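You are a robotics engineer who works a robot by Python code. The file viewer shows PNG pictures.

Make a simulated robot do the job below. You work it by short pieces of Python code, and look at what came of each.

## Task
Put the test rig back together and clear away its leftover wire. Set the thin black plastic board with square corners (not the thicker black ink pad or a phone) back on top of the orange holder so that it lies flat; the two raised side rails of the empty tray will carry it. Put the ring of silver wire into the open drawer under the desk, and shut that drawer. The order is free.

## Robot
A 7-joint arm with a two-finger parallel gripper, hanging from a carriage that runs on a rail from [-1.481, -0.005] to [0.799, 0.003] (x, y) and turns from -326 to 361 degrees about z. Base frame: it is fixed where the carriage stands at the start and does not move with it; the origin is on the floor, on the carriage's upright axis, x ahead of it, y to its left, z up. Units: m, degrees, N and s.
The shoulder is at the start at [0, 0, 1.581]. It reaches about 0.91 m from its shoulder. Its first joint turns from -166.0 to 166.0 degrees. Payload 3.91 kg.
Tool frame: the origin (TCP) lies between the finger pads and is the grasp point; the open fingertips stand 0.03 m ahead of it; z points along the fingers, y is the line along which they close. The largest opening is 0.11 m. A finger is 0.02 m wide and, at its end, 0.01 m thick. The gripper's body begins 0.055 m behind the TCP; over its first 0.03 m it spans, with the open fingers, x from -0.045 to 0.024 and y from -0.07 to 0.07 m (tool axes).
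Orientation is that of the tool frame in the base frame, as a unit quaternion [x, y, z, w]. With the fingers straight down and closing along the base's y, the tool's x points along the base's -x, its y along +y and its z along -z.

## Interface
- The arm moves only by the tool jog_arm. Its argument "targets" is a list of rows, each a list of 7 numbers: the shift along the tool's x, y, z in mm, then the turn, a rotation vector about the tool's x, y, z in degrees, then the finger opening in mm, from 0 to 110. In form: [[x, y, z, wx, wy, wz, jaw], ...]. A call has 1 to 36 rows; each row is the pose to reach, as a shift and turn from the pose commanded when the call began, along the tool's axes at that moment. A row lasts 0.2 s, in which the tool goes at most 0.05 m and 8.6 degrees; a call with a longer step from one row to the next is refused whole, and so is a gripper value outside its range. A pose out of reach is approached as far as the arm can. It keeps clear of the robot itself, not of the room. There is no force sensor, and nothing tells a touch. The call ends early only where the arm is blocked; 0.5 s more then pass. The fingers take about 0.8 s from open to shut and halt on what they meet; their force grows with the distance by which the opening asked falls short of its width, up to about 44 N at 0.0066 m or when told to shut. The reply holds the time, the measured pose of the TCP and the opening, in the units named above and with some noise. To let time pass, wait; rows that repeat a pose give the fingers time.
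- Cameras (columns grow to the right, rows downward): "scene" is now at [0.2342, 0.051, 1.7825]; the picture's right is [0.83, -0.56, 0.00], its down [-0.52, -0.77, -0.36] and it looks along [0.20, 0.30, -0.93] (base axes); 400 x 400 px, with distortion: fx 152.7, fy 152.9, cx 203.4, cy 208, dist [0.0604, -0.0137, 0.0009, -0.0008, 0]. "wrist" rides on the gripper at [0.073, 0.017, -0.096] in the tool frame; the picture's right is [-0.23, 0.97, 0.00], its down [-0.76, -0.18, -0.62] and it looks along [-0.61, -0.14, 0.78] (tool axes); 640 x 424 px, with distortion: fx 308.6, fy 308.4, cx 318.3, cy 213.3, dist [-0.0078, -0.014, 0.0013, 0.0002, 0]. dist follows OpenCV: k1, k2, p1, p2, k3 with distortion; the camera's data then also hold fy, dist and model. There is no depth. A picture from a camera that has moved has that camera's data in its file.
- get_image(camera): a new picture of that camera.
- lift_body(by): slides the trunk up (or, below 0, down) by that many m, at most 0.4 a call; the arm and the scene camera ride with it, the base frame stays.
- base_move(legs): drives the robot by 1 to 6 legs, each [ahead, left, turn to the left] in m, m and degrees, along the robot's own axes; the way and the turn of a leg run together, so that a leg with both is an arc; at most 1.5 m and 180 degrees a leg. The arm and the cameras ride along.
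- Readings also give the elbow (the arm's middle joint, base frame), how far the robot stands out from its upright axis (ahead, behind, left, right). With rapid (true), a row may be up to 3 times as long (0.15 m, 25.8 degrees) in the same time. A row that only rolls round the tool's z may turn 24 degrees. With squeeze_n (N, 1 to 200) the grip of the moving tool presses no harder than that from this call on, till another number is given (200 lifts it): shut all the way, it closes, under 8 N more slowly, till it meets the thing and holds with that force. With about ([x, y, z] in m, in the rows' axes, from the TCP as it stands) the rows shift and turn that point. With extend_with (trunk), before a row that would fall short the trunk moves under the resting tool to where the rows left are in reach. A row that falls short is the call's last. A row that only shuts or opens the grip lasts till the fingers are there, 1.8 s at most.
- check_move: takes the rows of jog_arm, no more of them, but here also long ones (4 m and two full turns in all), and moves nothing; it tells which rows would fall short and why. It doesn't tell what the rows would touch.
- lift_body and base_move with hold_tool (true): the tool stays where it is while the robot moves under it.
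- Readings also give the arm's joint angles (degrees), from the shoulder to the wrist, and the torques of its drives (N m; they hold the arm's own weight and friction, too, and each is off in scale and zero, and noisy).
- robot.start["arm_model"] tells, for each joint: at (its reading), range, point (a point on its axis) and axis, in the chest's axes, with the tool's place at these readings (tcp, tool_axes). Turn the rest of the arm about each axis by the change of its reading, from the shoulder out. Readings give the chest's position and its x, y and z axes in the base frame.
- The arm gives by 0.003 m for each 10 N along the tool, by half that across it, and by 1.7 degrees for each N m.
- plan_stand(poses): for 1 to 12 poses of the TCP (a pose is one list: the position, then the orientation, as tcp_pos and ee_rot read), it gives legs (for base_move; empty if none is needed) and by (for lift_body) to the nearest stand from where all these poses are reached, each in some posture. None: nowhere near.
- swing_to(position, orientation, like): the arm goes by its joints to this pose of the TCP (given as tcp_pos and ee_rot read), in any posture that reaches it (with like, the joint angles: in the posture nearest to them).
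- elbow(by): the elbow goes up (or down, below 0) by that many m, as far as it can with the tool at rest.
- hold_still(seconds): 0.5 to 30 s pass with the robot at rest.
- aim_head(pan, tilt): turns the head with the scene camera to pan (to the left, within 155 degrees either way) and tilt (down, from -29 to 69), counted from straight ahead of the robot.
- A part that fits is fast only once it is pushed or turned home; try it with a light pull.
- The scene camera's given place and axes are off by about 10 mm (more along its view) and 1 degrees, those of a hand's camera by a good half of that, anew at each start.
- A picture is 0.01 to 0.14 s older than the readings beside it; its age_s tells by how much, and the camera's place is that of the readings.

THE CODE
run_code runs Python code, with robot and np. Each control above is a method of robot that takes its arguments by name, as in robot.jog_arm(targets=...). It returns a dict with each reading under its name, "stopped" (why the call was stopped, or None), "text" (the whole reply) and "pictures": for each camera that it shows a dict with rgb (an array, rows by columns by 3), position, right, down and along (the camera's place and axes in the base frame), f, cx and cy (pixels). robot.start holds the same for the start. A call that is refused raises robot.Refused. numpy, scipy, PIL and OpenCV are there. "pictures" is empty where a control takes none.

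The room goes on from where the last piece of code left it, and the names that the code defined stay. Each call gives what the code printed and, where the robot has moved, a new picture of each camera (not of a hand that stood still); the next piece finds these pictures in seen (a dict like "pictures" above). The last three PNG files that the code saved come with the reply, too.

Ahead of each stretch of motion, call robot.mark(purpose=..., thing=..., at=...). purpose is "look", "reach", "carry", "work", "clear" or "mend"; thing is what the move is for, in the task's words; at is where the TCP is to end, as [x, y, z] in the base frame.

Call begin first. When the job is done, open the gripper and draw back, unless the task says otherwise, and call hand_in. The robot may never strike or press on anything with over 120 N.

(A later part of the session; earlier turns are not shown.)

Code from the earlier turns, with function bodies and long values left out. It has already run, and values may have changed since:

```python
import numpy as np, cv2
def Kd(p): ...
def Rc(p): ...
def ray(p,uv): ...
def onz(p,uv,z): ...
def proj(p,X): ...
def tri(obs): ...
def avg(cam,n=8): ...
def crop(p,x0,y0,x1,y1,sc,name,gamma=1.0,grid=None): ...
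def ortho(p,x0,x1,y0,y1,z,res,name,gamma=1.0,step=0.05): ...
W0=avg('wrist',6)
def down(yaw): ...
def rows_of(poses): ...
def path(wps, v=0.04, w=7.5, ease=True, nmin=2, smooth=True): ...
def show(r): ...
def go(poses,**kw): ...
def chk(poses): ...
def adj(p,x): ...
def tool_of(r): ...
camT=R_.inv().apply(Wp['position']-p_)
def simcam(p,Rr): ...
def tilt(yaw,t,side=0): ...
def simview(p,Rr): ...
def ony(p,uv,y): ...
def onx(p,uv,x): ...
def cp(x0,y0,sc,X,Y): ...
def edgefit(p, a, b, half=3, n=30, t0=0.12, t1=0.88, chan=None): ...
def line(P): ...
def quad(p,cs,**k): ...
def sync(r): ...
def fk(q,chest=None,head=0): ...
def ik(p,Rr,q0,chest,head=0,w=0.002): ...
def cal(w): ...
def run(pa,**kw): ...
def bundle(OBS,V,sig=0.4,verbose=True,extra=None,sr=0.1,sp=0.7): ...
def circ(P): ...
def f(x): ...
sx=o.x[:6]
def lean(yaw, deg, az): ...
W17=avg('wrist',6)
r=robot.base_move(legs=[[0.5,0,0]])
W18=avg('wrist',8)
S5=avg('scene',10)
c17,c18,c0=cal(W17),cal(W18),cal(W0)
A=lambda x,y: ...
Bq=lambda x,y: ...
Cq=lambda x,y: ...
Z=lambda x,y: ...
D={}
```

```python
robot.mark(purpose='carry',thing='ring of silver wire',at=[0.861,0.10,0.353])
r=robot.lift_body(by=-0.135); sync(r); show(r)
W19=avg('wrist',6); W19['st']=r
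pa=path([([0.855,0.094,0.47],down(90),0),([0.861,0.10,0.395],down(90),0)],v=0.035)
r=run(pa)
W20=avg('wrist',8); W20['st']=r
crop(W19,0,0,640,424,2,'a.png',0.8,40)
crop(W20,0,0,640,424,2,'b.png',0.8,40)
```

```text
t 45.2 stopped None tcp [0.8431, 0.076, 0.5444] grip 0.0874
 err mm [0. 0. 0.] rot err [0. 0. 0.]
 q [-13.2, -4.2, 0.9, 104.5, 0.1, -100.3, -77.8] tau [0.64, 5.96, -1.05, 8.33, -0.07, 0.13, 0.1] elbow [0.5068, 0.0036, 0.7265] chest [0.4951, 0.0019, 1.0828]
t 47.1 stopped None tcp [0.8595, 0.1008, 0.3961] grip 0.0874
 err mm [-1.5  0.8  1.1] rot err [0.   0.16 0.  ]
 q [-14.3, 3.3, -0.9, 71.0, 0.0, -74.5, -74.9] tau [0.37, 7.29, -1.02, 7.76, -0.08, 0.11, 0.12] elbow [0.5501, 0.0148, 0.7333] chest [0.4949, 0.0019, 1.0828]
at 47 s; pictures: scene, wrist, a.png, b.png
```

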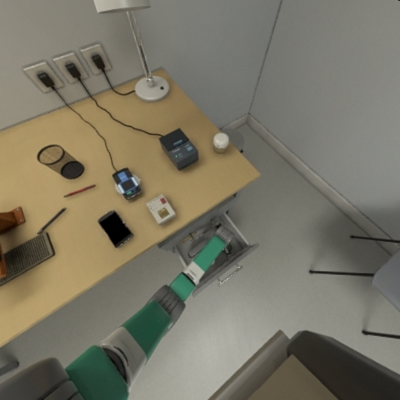

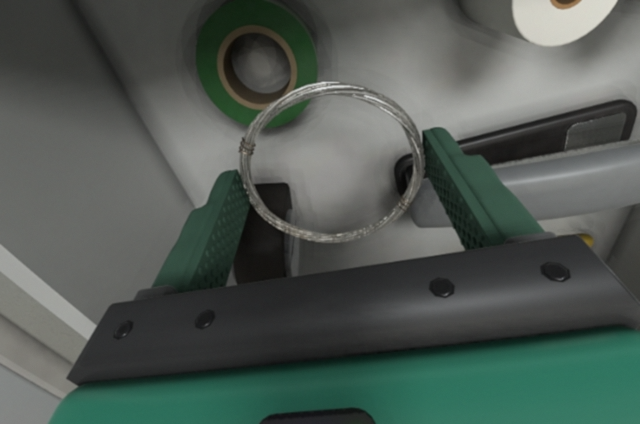

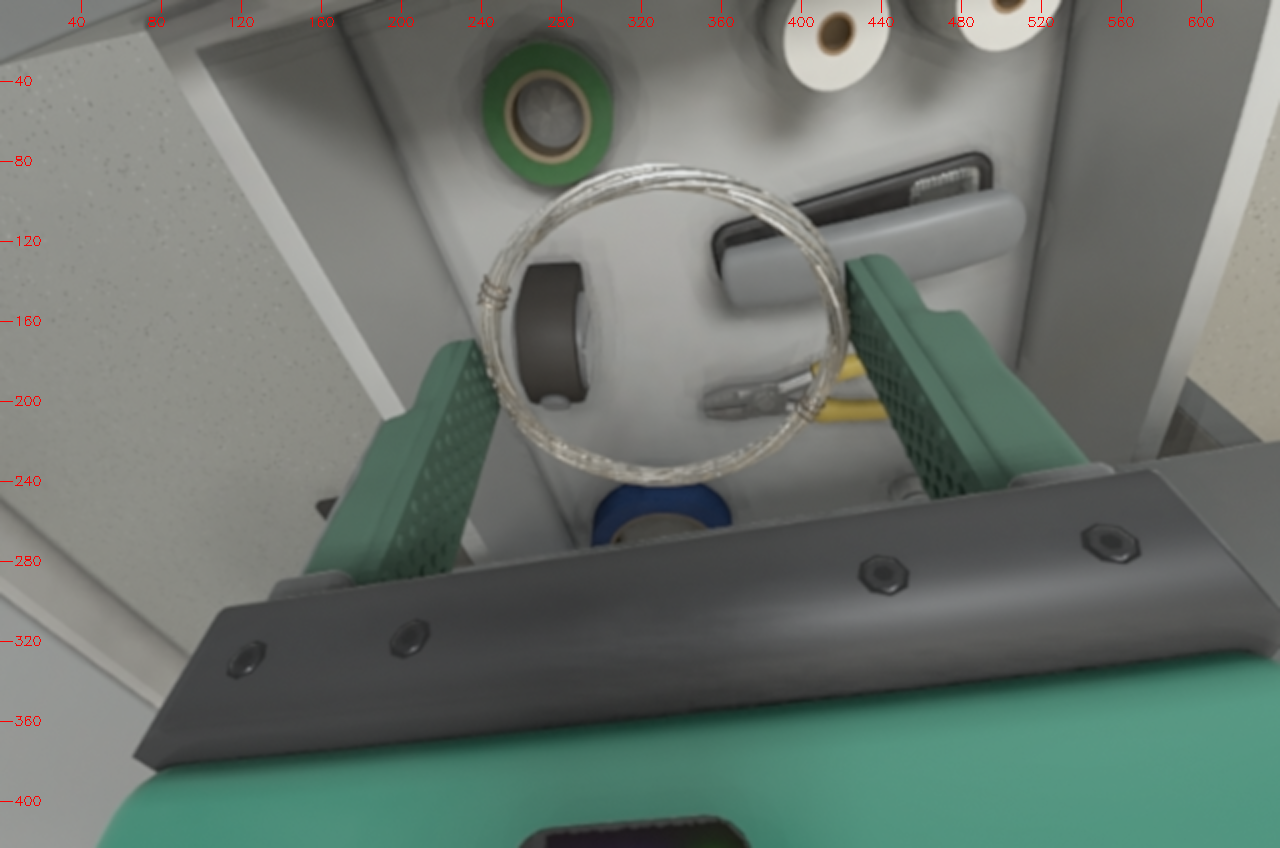

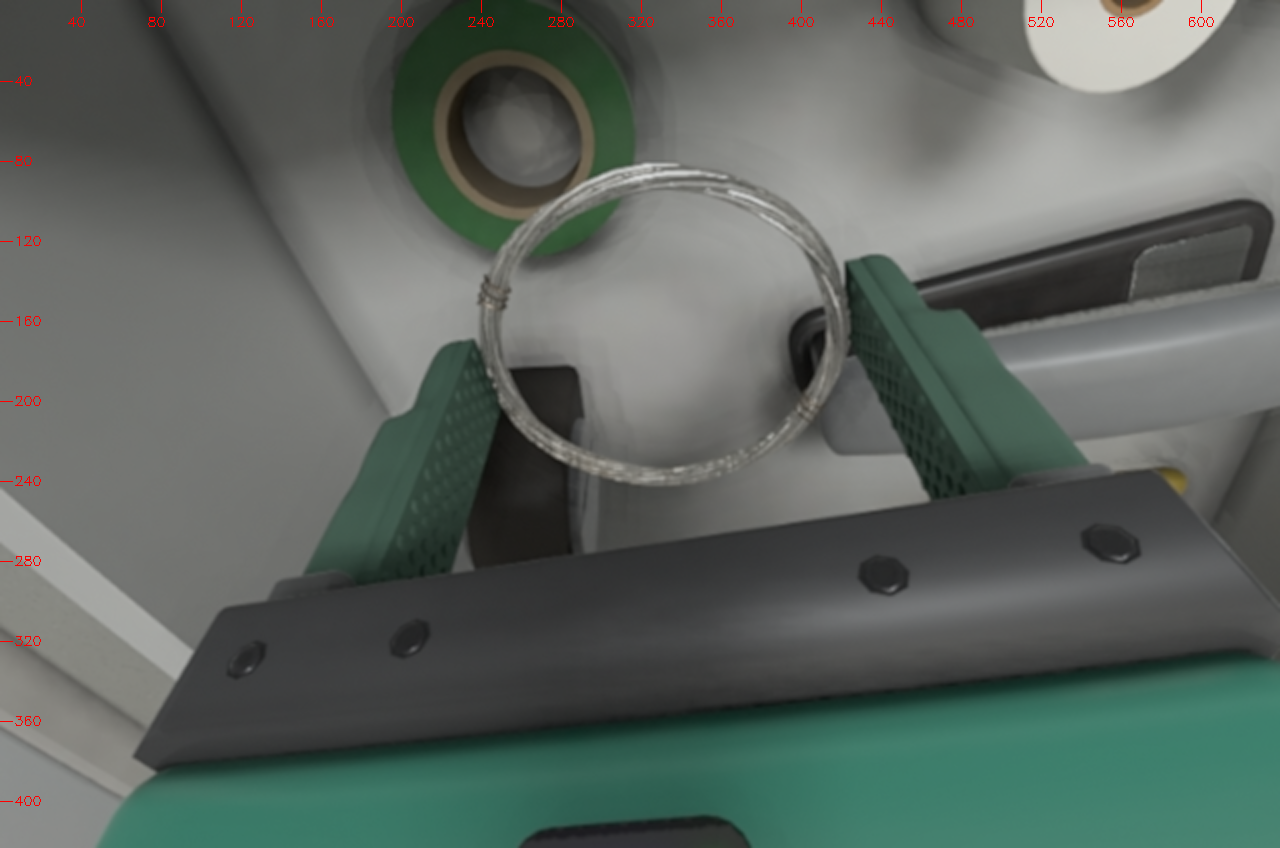

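```python
c19,c20=cal(W19),cal(W20)
for nm,ob in {'tape':[(c18,cp(100,0,4,742,141)),(c19,(273.7,58)),(c20,(256.5,67))],'tm corner':[(c19,(289.5,131)),(c20,(287,182.5))],'stapler corner':[(c19,(357.5,114)),(c20,(398,157.5))],'stapler top':[(c19,(368,153)),(c20,(415,225))]}.items():
    D[nm],e=tri(ob); print(nm,D[nm].round(4),[x.tolist() for x in e])
tp=[(196,55),(215,108),(255,127),(300,108),(316,72),(300,28)]
print(circ(onz(c20,[(216.5,62),(230,97),(262,109),(289,97),(296,70),(280,37),(250,25),(225,36)],D['tape'][2])))
ortho(c20,0.72,0.99,0.0,0.22,0.308,0.00025,'a.png',0.7,0.02)
```

```text
tape [0.8886 0.0551 0.3208] [[-0.5, -0.5], [-0.2, -0.7], [1.6, 2.3]]
tm corner [0.8993 0.1384 0.3018] [[-0.3, -0.0], [0.5, 0.0]]
stapler corner [0.8178 0.1369 0.3002] [[0.1, -0.1], [-0.2, 0.2]]
stapler top [0.8152 0.169  0.3368] [[-0.4, 0.3], [0.8, -0.4]]
(array([0.8897, 0.0555]), np.float64(0.0211), array([-0.3,  0.4, -0.5,  0.4, -0.1, -0.1,  0. ,  0.2]))
at 47 s; pictures: a.png
```

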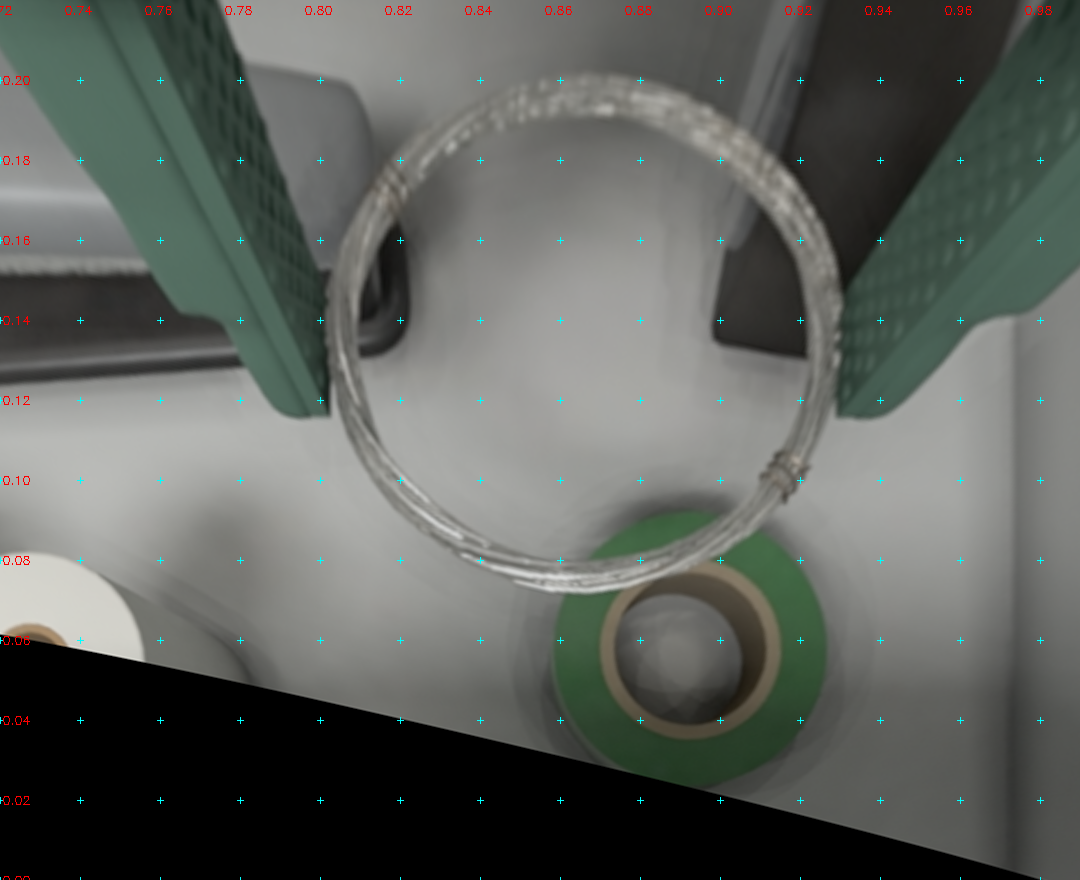

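```python
Rd=down(90); t=np.array([0.8615,0.0995])
pa=[(np.r_[t,0.383],Rd,0),(np.r_[t,0.366],Rd,0),(np.r_[t,0.354],Rd,0),(np.r_[t,0.347],Rd,0)]
r=run(pa)
W21=avg('wrist',4)
crop(W21,120,0,560,290,3,'a.png',0.7,20)
```

```text
t 48.7 stopped None tcp [0.8607, 0.1004, 0.3496] grip 0.0868
 err mm [-0.8  0.9  2.6] rot err [ 0.16 -0.49  0.24]
 q [-14.2, 7.6, -1.1, 56.9, 0.2, -64.0, -75.0] tau [1.06, 6.31, -0.87, 6.59, -0.21, 0.14, 0.11] elbow [0.5773, 0.0226, 0.7351] chest [0.495, 0.0021, 1.0828]
at 49 s; pictures: scene, wrist, a.png
```

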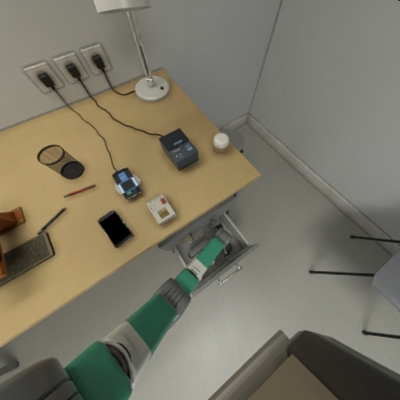

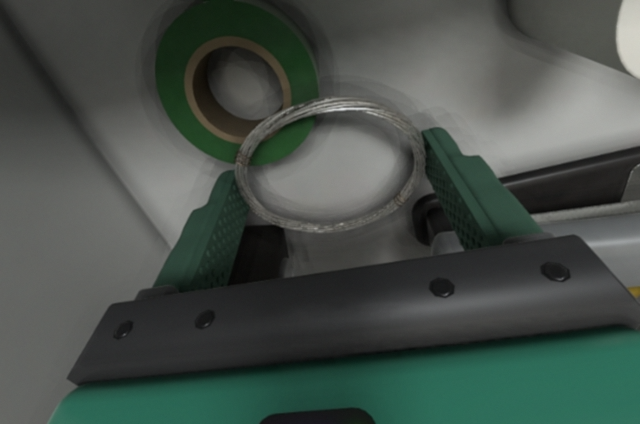

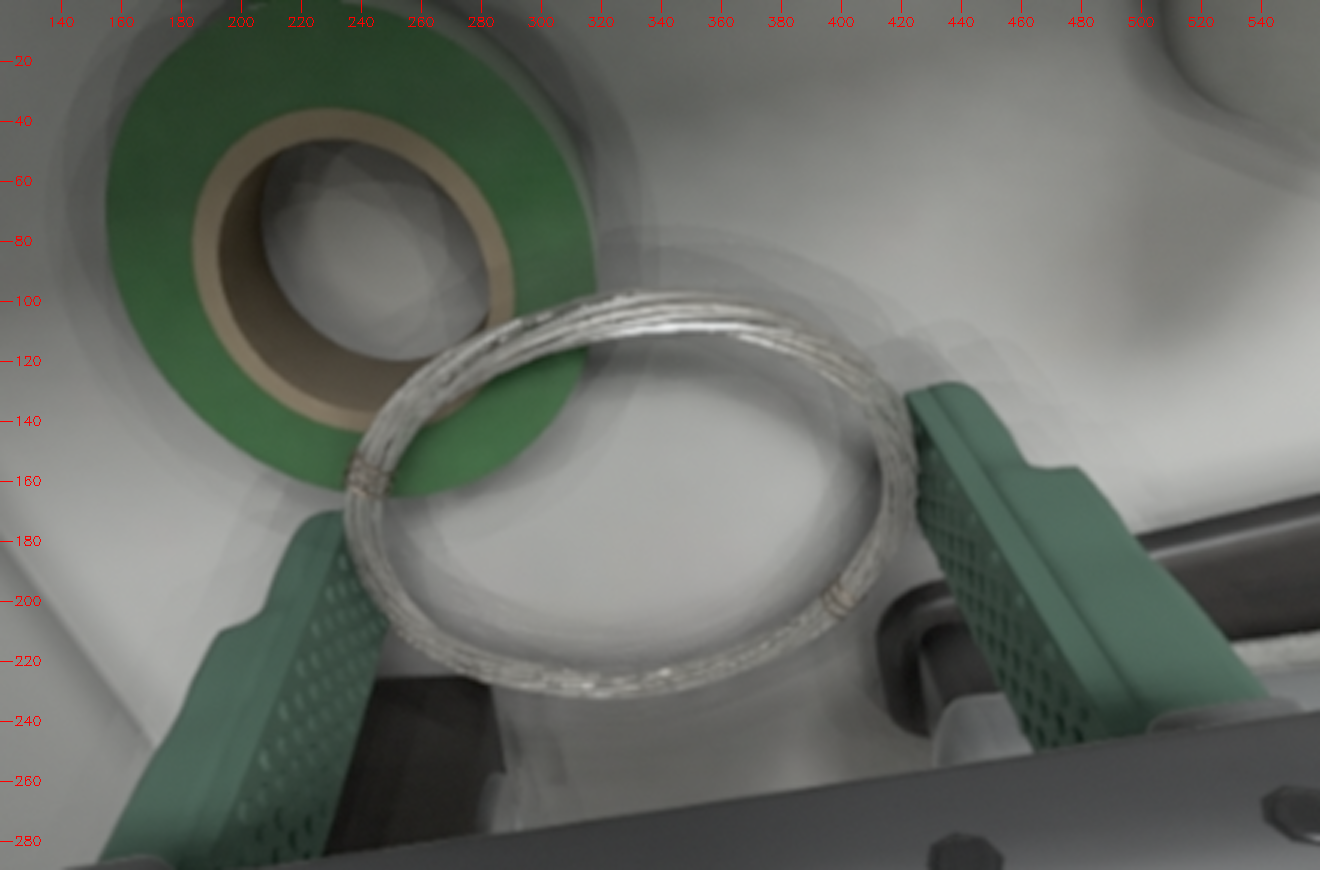

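```python
robot.mark(purpose='clear',thing='ring of silver wire',at=[0.85,0.075,0.50])
pa=[(np.r_[t,0.349],Rd,93),(np.r_[t,0.3495],Rd,100),(np.r_[t,0.351],Rd,101),(np.r_[t,0.368],Rd,101),(np.r_[t,0.40],Rd,101),(np.array([0.859,0.097,0.438]),Rd,101),(np.array([0.855,0.090,0.472]),Rd,90),(np.array([0.85,0.080,0.495]),Rd,80)]
r=run(pa)
W22=avg('wrist',6); W22['st']=r; S6=avg('scene',10)
crop(W22,0,0,640,424,2,'a.png',0.8,40)
crop(S6,150,190,280,300,9,'b.png',0.8,10)
def tipp(tip,deg): 
    Q=lean(90,deg,90); return np.array(tip)-Q.apply([0,0,0.03]),Q
a0=tipp([0.765,-0.068,0.41],45); a1=tipp([0.765,0.20,0.405],60)
pa=path([([0.82,0.0,0.525],lean(90,10,90),50),([0.785,-0.085,0.505],lean(90,30,90),15),(a0[0],a0[1],0)],v=0.04)
pall=pa+[(a0[0]+(a1[0]-a0[0])*k,lean(90,45+15*min(1,k*1.5),90),0) for k in np.linspace(0.1,1,10)]
print(len(pa)); chk(pall)
q=np.array(r['joint angles']); ch=np.array(r['chest position'])
for p,Q,j in pall:
    q,e=ik(p,Q,q,ch); P=fk(q,ch)[2]; print(p.round(3),q.round(0),round(e,3),P[3].round(3),P[5].round(3),(p+Q.apply(camT)).round(3))
```

```text
t 50.7 stopped None tcp [0.8487, 0.0813, 0.4943] grip 0.0874
 err mm [-1.3  1.3 -0.7] rot err [ 0.08 -0.41  0.16]
 q [-12.7, -3.3, -0.2, 95.0, 0.0, -91.3, -77.4] tau [0.43, 5.77, -1.03, 8.2, -0.15, 0.11, 0.12] elbow [0.5121, 0.0049, 0.7242] chest [0.495, 0.002, 1.0828]
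9
every row is in reach
[0.845 0.066 0.503] [-11.  -5.   2.  98.   2. -93. -80.] 0.0 [0.504 0.003 0.725] [0.845 0.06  0.708] [ 0.829 -0.009  0.598]
[0.835 0.038 0.517] [ -9.  -7.   5. 103.   6. -95. -86.] 0.0 [ 0.489 -0.002  0.725] [0.835 0.02  0.721] [ 0.818 -0.042  0.607]
[0.822 0.005 0.525] [ -5.  -9.   9. 105.  11. -97. -93.] 0.0 [ 0.476 -0.006  0.726] [ 0.822 -0.028  0.727] [ 0.806 -0.081  0.608]
[ 0.809 -0.032  0.523] [  -1.  -10.   15.  104.   18.  -99. -101.] 0.0 [ 0.472 -0.008  0.726] [ 0.809 -0.088  0.72 ] [ 0.793 -0.127  0.596]
[ 0.796 -0.068  0.515] [   3.   -8.   20.  100.   25. -101. -111.] 0.0 [ 0.479 -0.01   0.726] [ 0.796 -0.149  0.704] [ 0.78  -0.172  0.575]
[ 0.784 -0.085  0.504] [   6.   -6.   24.   94.   29. -104. -118.] 0.0 [ 0.489 -0.013  0.726] [ 0.784 -0.189  0.681] [ 0.768 -0.196  0.551]
[ 0.774 -0.088  0.476] [   9.   -4.   27.   85.   32. -104. -124.] 0.0 [ 0.503 -0.016  0.726] [ 0.774 -0.214  0.638] [ 0.758 -0.204  0.508]
[ 0.768 -0.089  0.445] [  11.   -0.   29.   74.   32. -103. -131.] 0.0 [ 0.522 -0.022  0.727] [ 0.768 -0.228  0.596] [ 0.751 -0.207  0.467]
[ 0.765 -0.089  0.431] [  12.    2.   30.   69.   31. -102. -135.] 0.0 [ 0.534 -0.026  0.728] [ 0.765 -0.234  0.576] [ 0.749 -0.208  0.449]
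[ 0.765 -0.063  0.43 ] [  10.   -0.   28.   69.   36. -101. -132.] 0.0 [ 0.524 -0.021  0.727] [ 0.765 -0.213  0.569] [ 0.749 -0.182  0.443]
[ 0.765 -0.037  0.429] [   9.   -2.   26.   70.   40.  -99. -130.] 0.0 [ 0.515 -0.018  0.726] [ 0.765 -0.192  0.562] [ 0.749 -0.156  0.437]
[ 0.765 -0.01   0.428] [   7.   -3.   24.   70.   44.  -97. -128.] 0.0 [ 0.507 -0.015  0.726] [ 0.765 -0.171  0.555] [ 0.749 -0.13   0.431]
[0.765 0.016 0.427] [   5.   -4.   21.   69.   48.  -95. -126.] 0.0 [ 0.502 -0.012  0.726] [ 0.765 -0.15   0.547] [ 0.749 -0.104  0.425]
[0.765 0.042 0.426] [   4.   -5.   19.   69.   52.  -93. -125.] 0.0 [ 0.497 -0.01   0.725] [ 0.765 -0.128  0.54 ] [ 0.749 -0.078  0.42 ]
[0.765 0.069 0.424] [   3.   -6.   16.   68.   55.  -91. -124.] 0.0 [ 0.495 -0.008  0.725] [ 0.765 -0.106  0.532] [ 0.749 -0.051  0.414]
[0.765 0.095 0.423] [   1.   -6.   13.   67.   58.  -88. -122.] 0.0 [ 0.492 -0.007  0.725] [ 0.765 -0.082  0.526] [ 0.749 -0.024  0.41 ]
[0.765 0.121 0.422] [  -0.   -7.   10.   68.   60.  -84. -120.] 0.0 [ 0.487 -0.005  0.725] [ 0.765 -0.056  0.525] [0.749 0.002 0.408]
[0.765 0.148 0.421] [  -2.   -8.    7.   68.   62.  -80. -118.] 0.0 [ 0.485 -0.003  0.725] [ 0.765 -0.03   0.524] [0.749 0.028 0.407]
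[0.765 0.174 0.42 ] [  -3.   -8.    4.   68.   64.  -76. -116.] 0.0 [ 0.484 -0.001  0.725] [ 0.765 -0.003  0.523] [0.749 0.055 0.406]
at 51 s; pictures: scene, wrist, a.png, b.png
```

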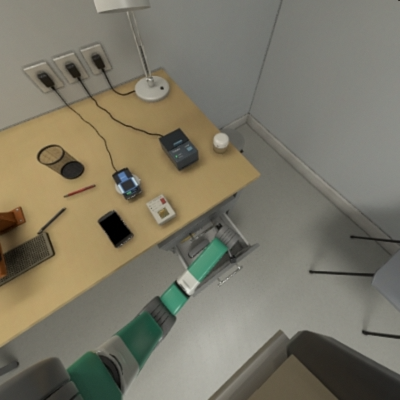

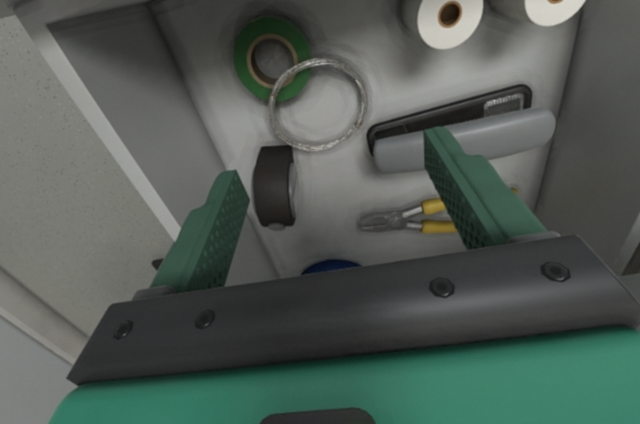

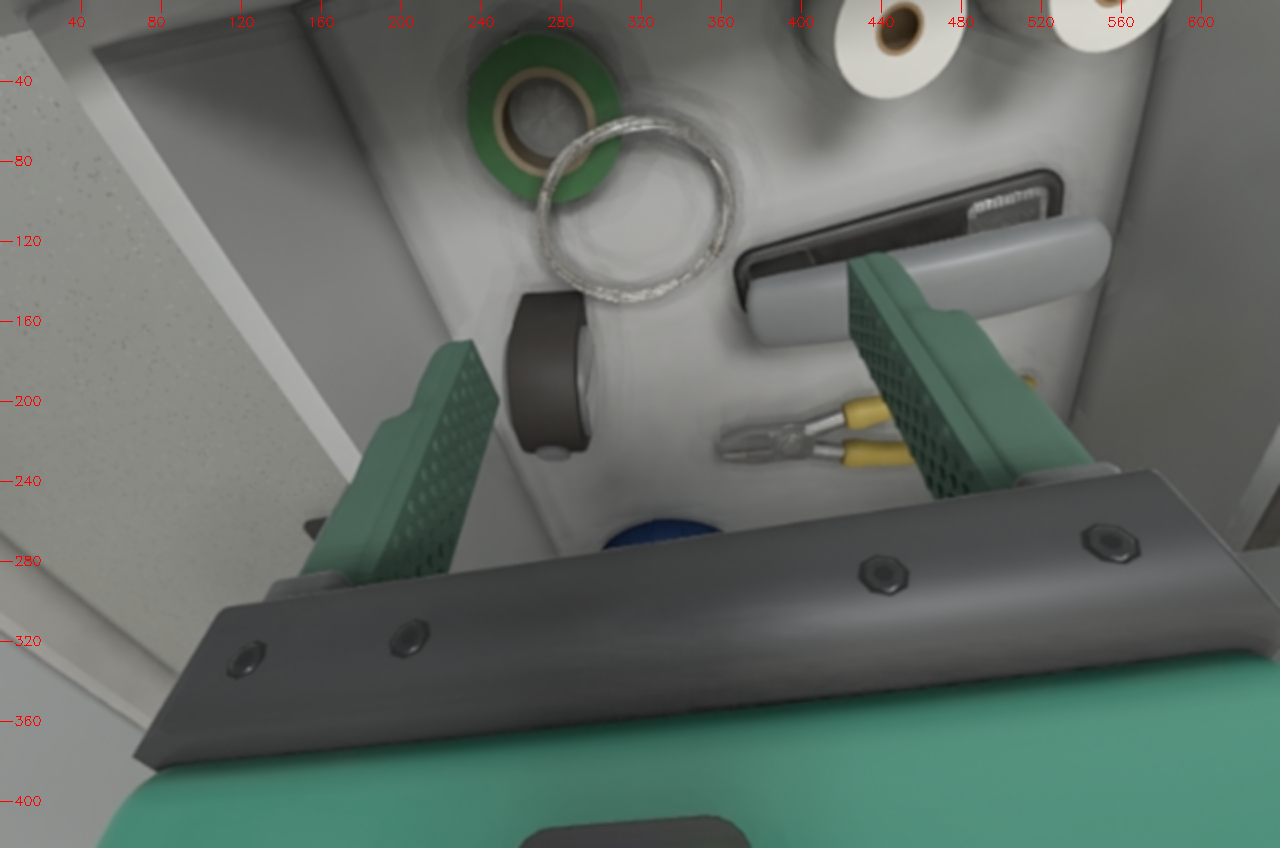

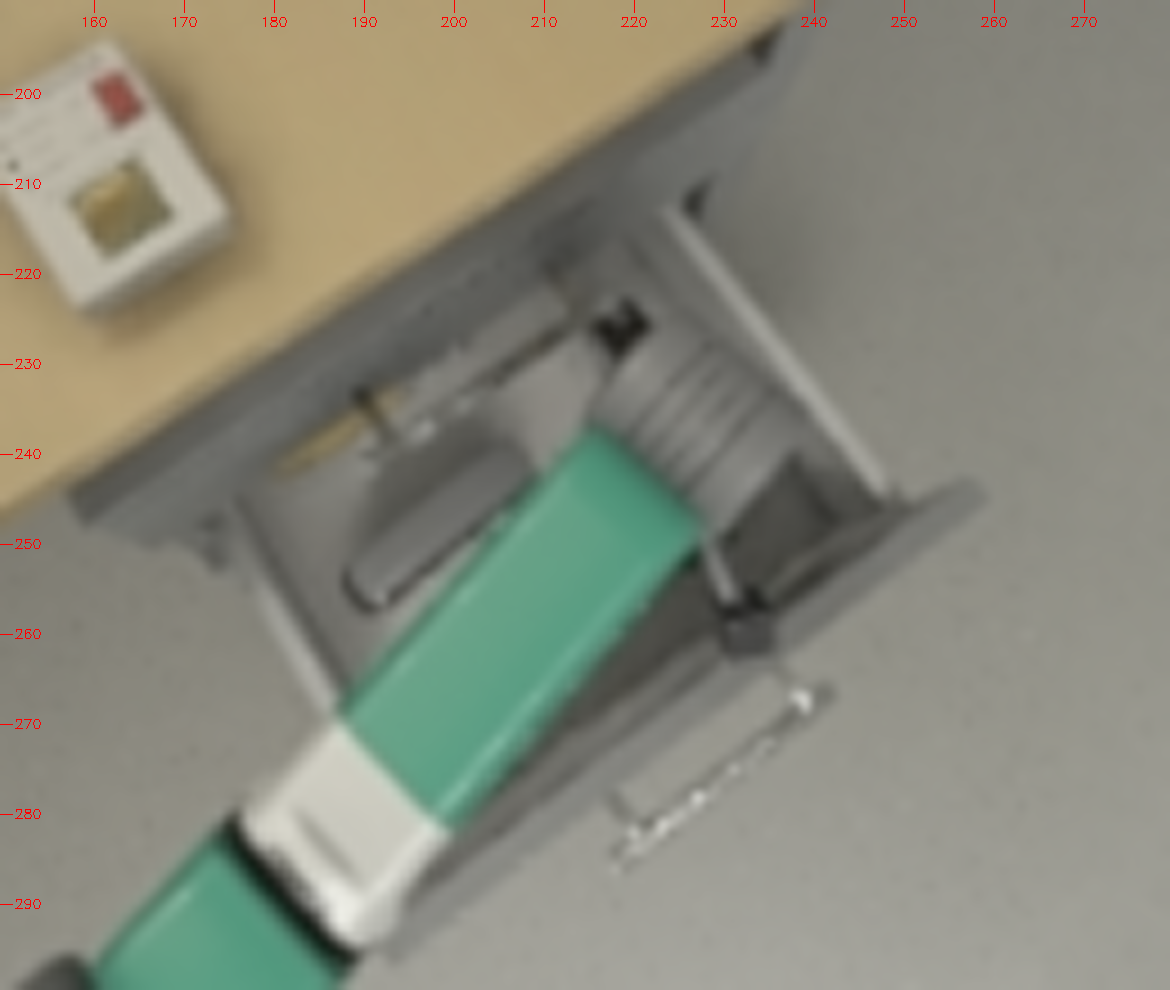

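```python
print(tri([(adj(S6,sx),cp(150,190,9,640,838)),Z(115,450)]),tri([(adj(S6,sx),cp(150,190,9,803,700)),Z(135,620)]))
a0=tipp([0.79,-0.068,0.412],45)
robot.mark(purpose='reach',thing='open drawer',at=a0[0].round(3).tolist())
pa=path([([0.828,0.0,0.525],lean(90,10,90),45),([0.803,-0.085,0.505],lean(90,30,90),10),(a0[0],a0[1],0)],v=0.04)
r=run(pa)
W23=avg('wrist',6); W23['st']=r
crop(W23,0,0,640,424,2,'a.png',0.8,40)
```

```text
(array([ 0.74624086, -0.07496719,  0.36253804]), [array([0.1, 0. ]), array([ 0.1, -0.1])]) (array([ 0.87557743, -0.07304409,  0.35622512]), [array([0.3, 0.2]), array([ 0.5, -0.5])])
t 53.1 stopped None tcp [0.7914, -0.0866, 0.4325] grip 0.0528
 err mm [ 1.4  2.6 -0.7] rot err [ 0.26 -0.12 -0.14]
 q [12.9, 5.3, 28.9, 64.8, 30.5, -100.6, -133.9] tau [0.65, 6.13, -1.12, 7.25, 0.83, -0.41, 0.11] elbow [0.5523, -0.0321, 0.735] chest [0.4948, 0.0021, 1.0828]
at 53 s; pictures: scene, wrist, a.png
```

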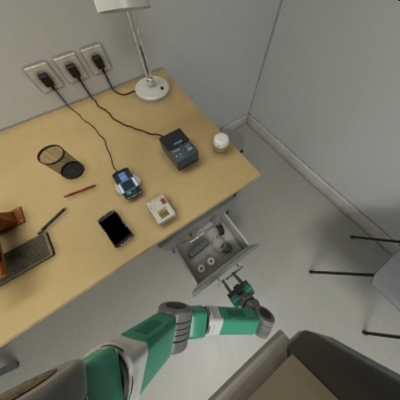

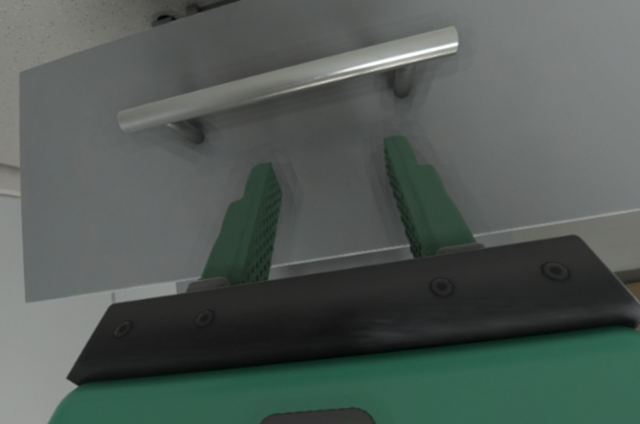

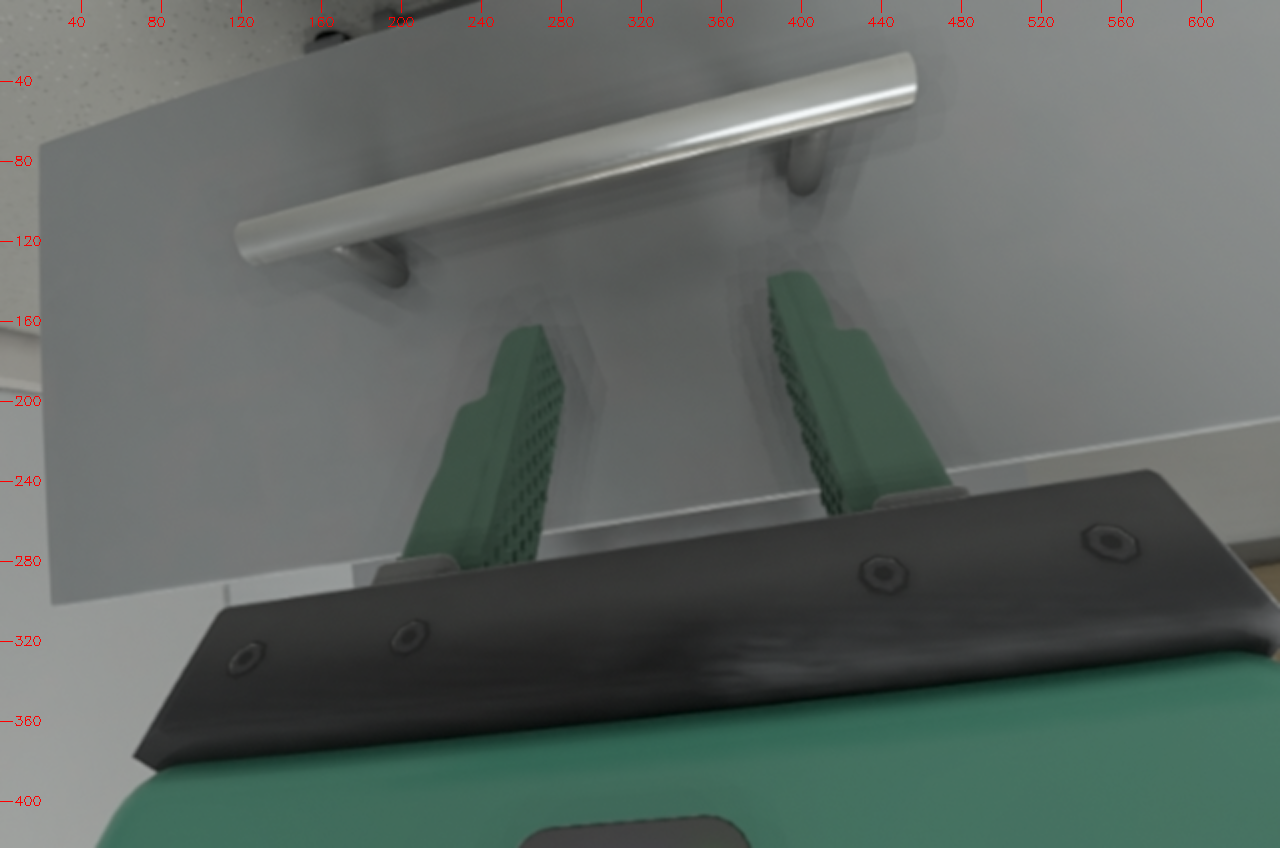

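```python
c23=cal(W23)
print(onz(c23,[(25.5,301.5),(270,266),(630,210)],0.451).round(4), ony(c23,[(25.5,301.5),(19.5,72),(630,210),(199,136),(401,88)],-0.04).round(4))
ys=[-0.058,-0.049,-0.042,-0.033,-0.020]+list(np.arange(-0.002,0.165,0.02))+[0.174,0.186,0.194,0.197]
pa=[]
for y in ys:
    k=np.clip((y+0.06)/0.19,0,1); p,Q=tipp([0.79,y,0.412-0.007*k],45+17*k); pa.append((p,Q,45))
robot.mark(purpose='work',thing='drawer',at=tipp([0.79,0.207,0.405],62)[0].round(3).tolist())
print(len(pa)); r=run(pa)
W24=avg('wrist',6); W24['st']=r; S7=avg('scene',8)
crop(W24,0,0,640,424,2,'a.png',0.7,40)
crop(S7,140,170,280,290,8,'b.png',0.7,10)
```

```text
[[ 0.9643 -0.0718  0.451 ]
 [ 0.813  -0.1     0.451 ]
 [ 0.6919 -0.0997  0.451 ]] [[ 1.0075 -0.04    0.4517]
 [ 1.007  -0.04    0.2838]
 [ 0.6475 -0.04    0.4526]
 [ 0.8679 -0.04    0.3667]
 [ 0.7436 -0.04    0.3657]]
18
t 57.3 stopped None tcp [0.7894, 0.1714, 0.4208] grip 0.0445
 err mm [-0.6  0.9  1.7] rot err [ 0.05 -0.01  0.18]
 q [-6.9, -2.9, 8.1, 61.9, 65.2, -77.4, -118.5] tau [0.83, 4.62, -0.83, 6.54, 1.24, -0.54, 0.06] elbow [0.5156, -0.0012, 0.727] chest [0.495, 0.0017, 1.0828]
at 57 s; pictures: scene, wrist, a.png, b.png
```

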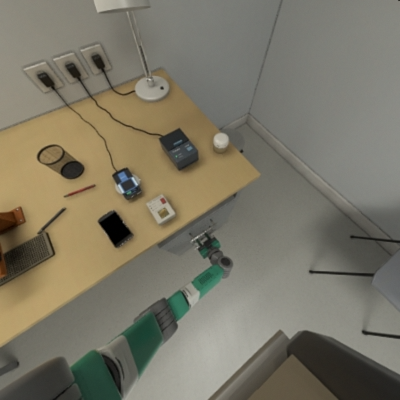

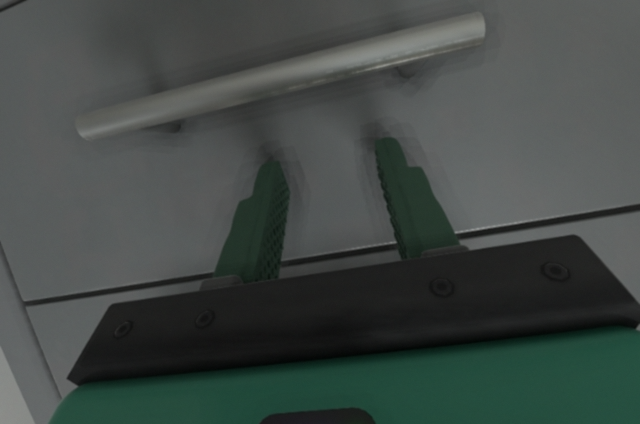

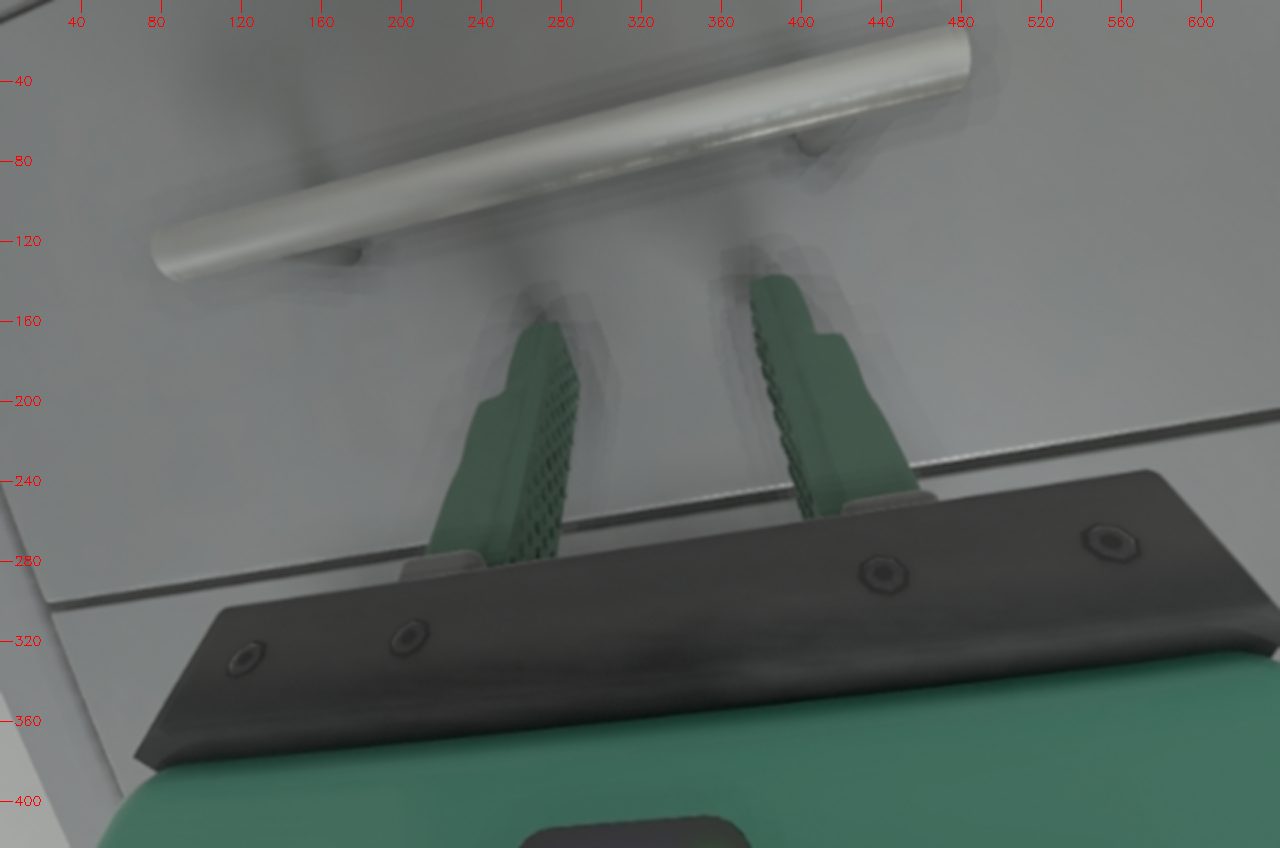

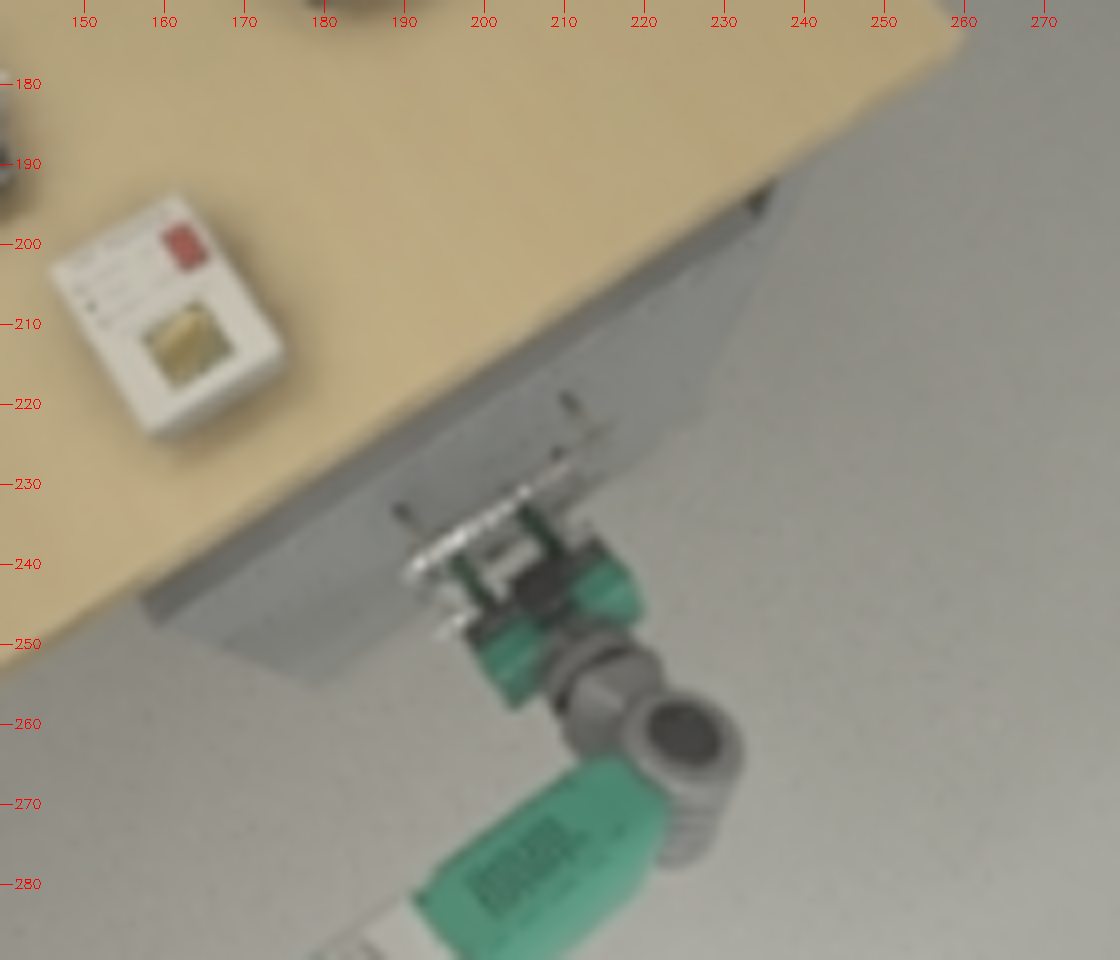

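```python
c24=cal(W24)
crop(W24,0,230,110,424,6,'a.png',0.6,10)
for nm,a,b in [('TR corner',(25.5,301.5),(23.5,301)),('barR end',(121,121),(79,128)),('barL end',(456,39),(483,24))]:
    print(nm)
    for y0 in (-0.04,-0.076):
        P=ony(c23,[a],y0)[0]; print(y0,P.round(4),onx(c24,[b],P[0]).round(4),(onx(c24,[b],P[0])[0,1]-y0).round(4))
print(ony(c24,[(23.5,301),(0,243),(25,306),(61,398)],0.211).round(4))
```

```text
TR corner
-0.04 [ 1.0075 -0.04    0.4517] [[1.0075 0.2114 0.4521]] 0.2514
-0.076 [ 0.9586 -0.076   0.4509] [[0.9586 0.177  0.4412]] 0.253
barR end
-0.04 [ 0.9221 -0.04    0.3439] [[0.9221 0.2082 0.3569]] 0.2482
-0.076 [ 0.8912 -0.076   0.3658] [[0.8912 0.1744 0.3662]] 0.2504
barL end
-0.04 [ 0.7092 -0.04    0.3446] [[0.7092 0.2055 0.3568]] 0.2455
-0.076 [ 0.723  -0.076   0.3663] [[0.723  0.173  0.3659]] 0.249
[[1.0069 0.211  0.452 ]
 [1.0081 0.211  0.411 ]
 [1.0073 0.211  0.4556]
 [1.0086 0.211  0.5274]]
at 57 s; pictures: a.png
```

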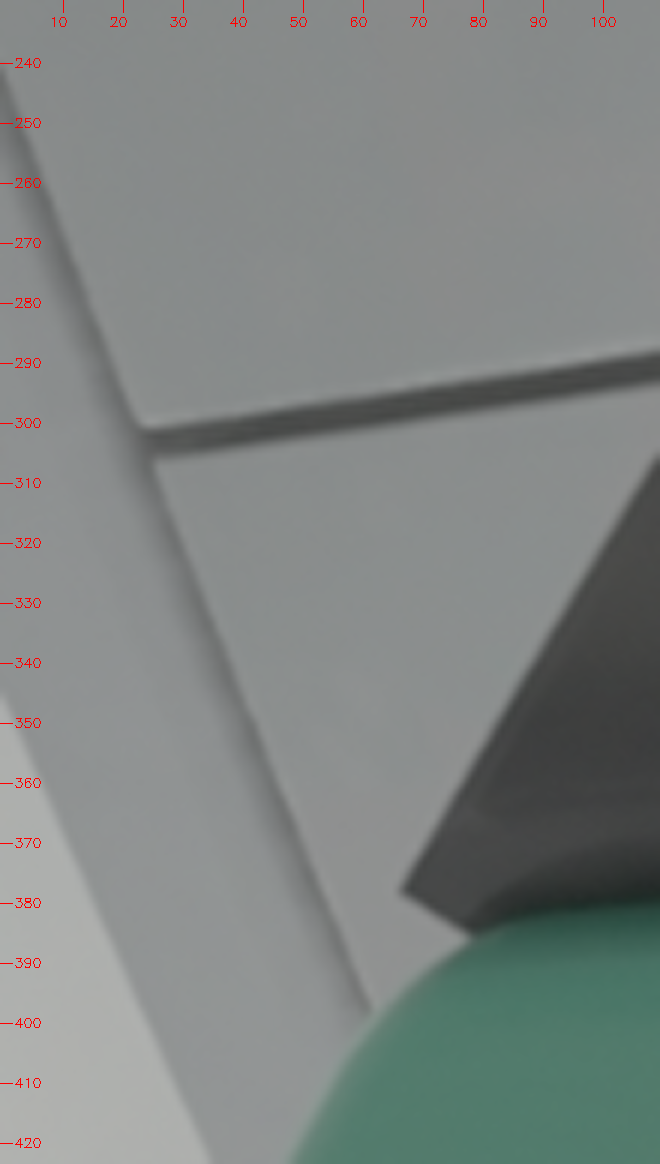

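```python
p1,Q1=tipp([0.79,0.12,0.412],60); p2,Q2=tipp([0.785,0.02,0.47],52)
robot.mark(purpose='clear',thing='drawer',at=p2.round(3).tolist())
pa=path([(p1,Q1,80),(p2,Q2,110)],v=0.035)
r=run(pa,squeeze_n=200)
W25=avg('wrist',6); S8=avg('scene',10)
crop(W25,0,0,640,424,2,'a.png',0.7,40)
crop(S8,0,120,300,320,4,'b.png',0.7,20)
crop(S5,0,190,110,330,8,'c.png',0.7,20)
```

```text
t 59.3 stopped None tcp [0.7848, -0.0036, 0.4903] grip 0.1074
 err mm [-0.2  0.   1.8] rot err [-0.1   0.14 -0.11]
 q [4.4, -5.5, 22.6, 82.8, 48.0, -102.9, -116.9] tau [0.82, 4.59, -0.59, 7.24, 1.05, -0.46, 0.11] elbow [0.4934, -0.0113, 0.7267] chest [0.4951, 0.0019, 1.0828]
at 59 s; pictures: scene, wrist, a.png, b.png, c.png
```

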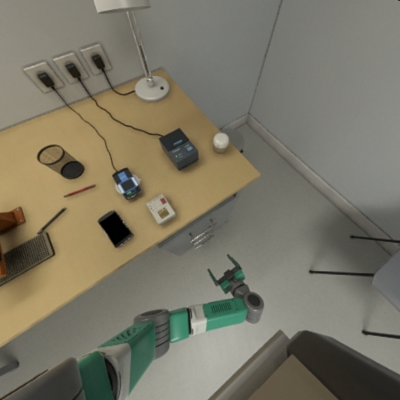

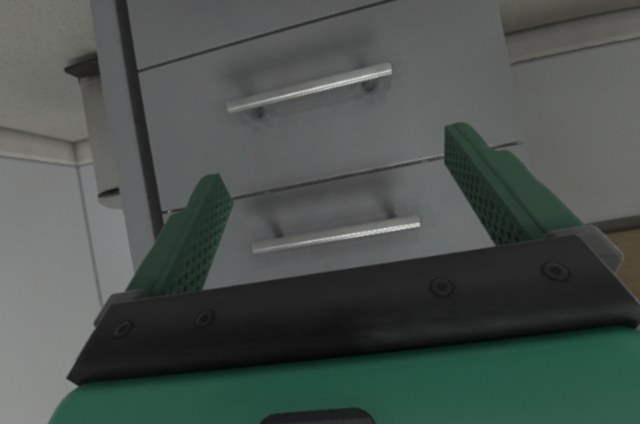

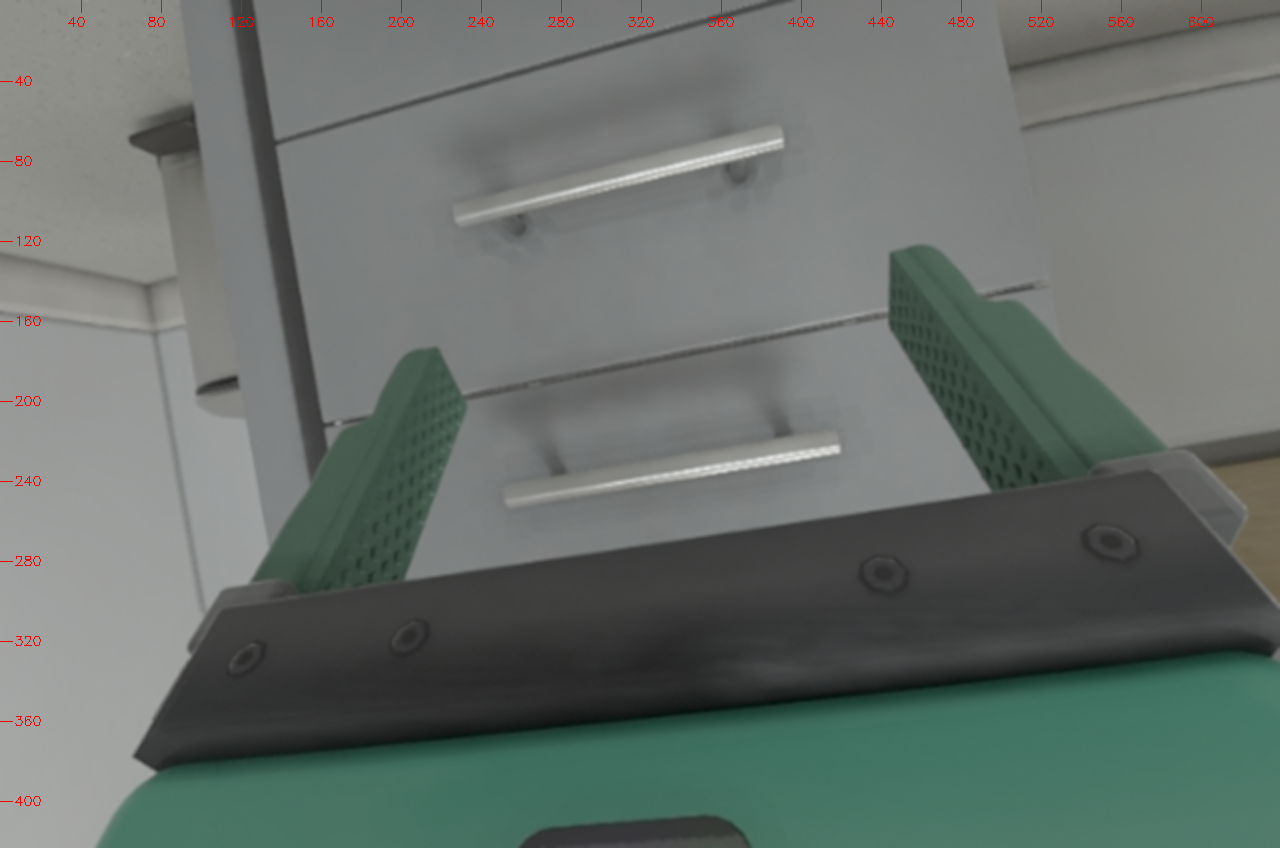

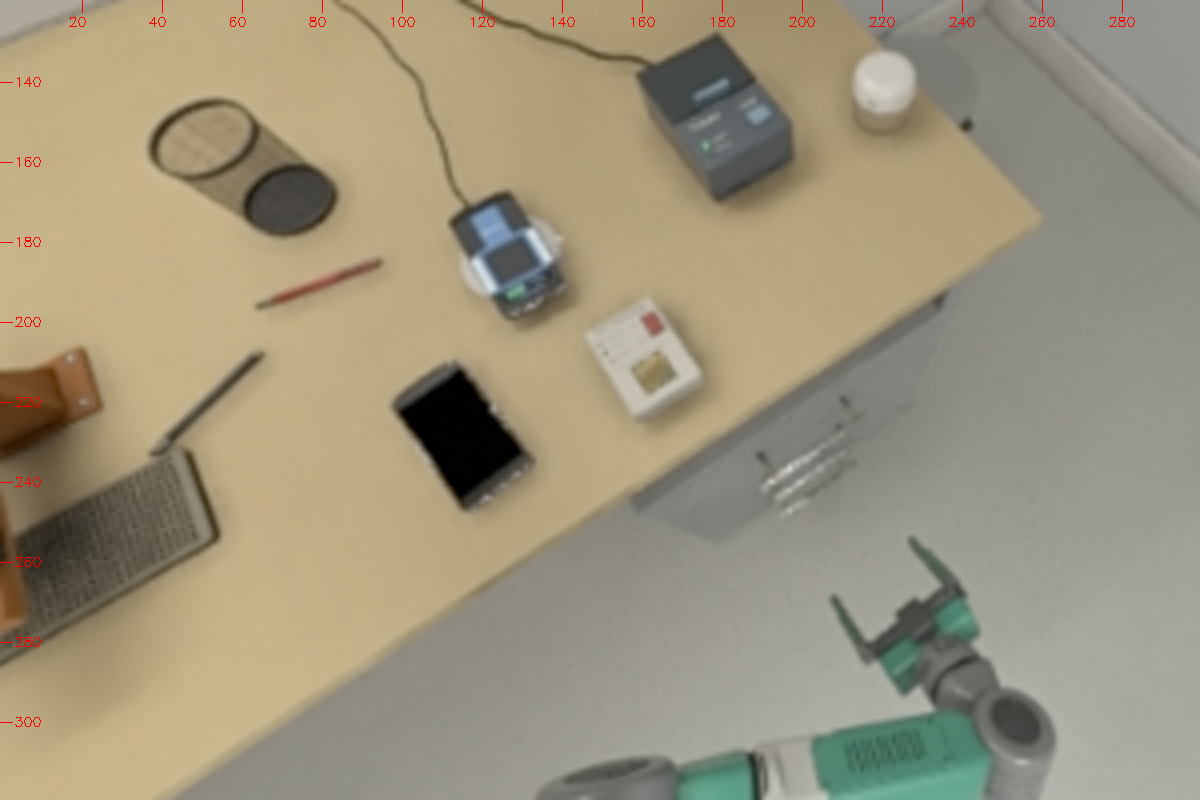

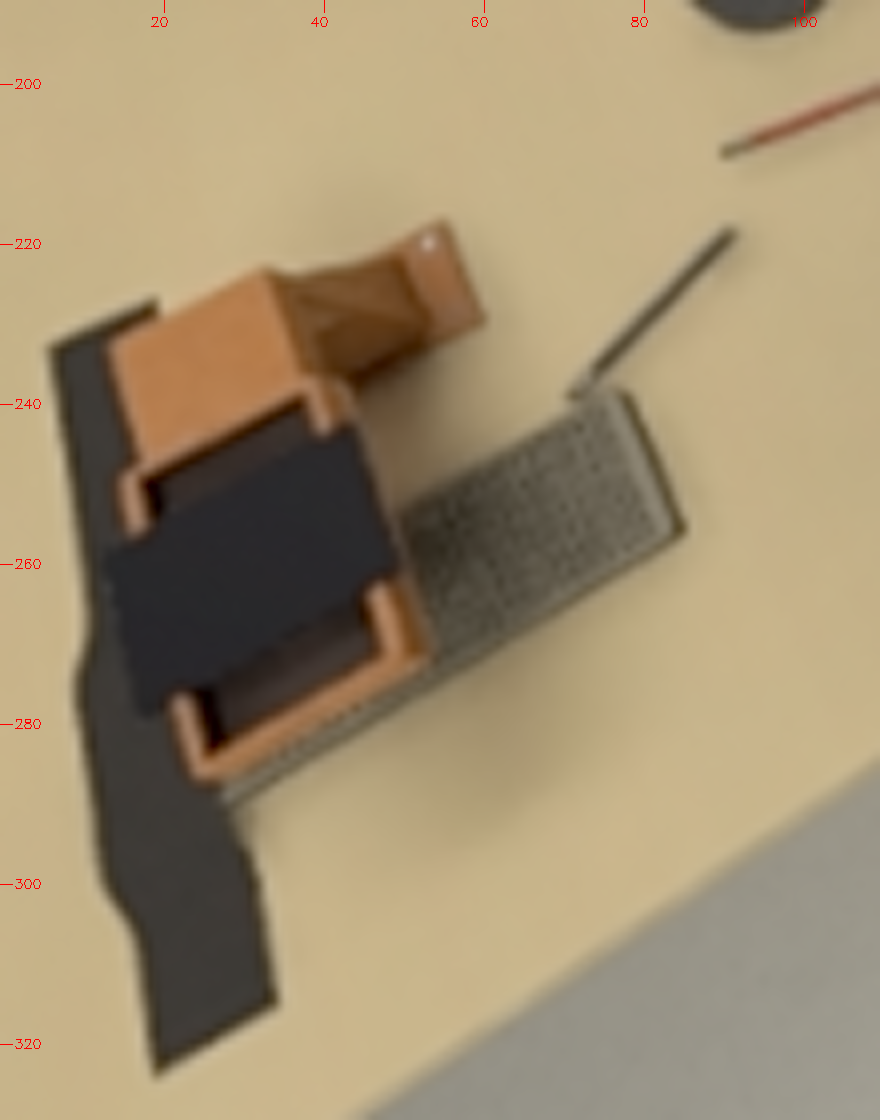

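Request:
hand_in()

```text
Handed in.
```

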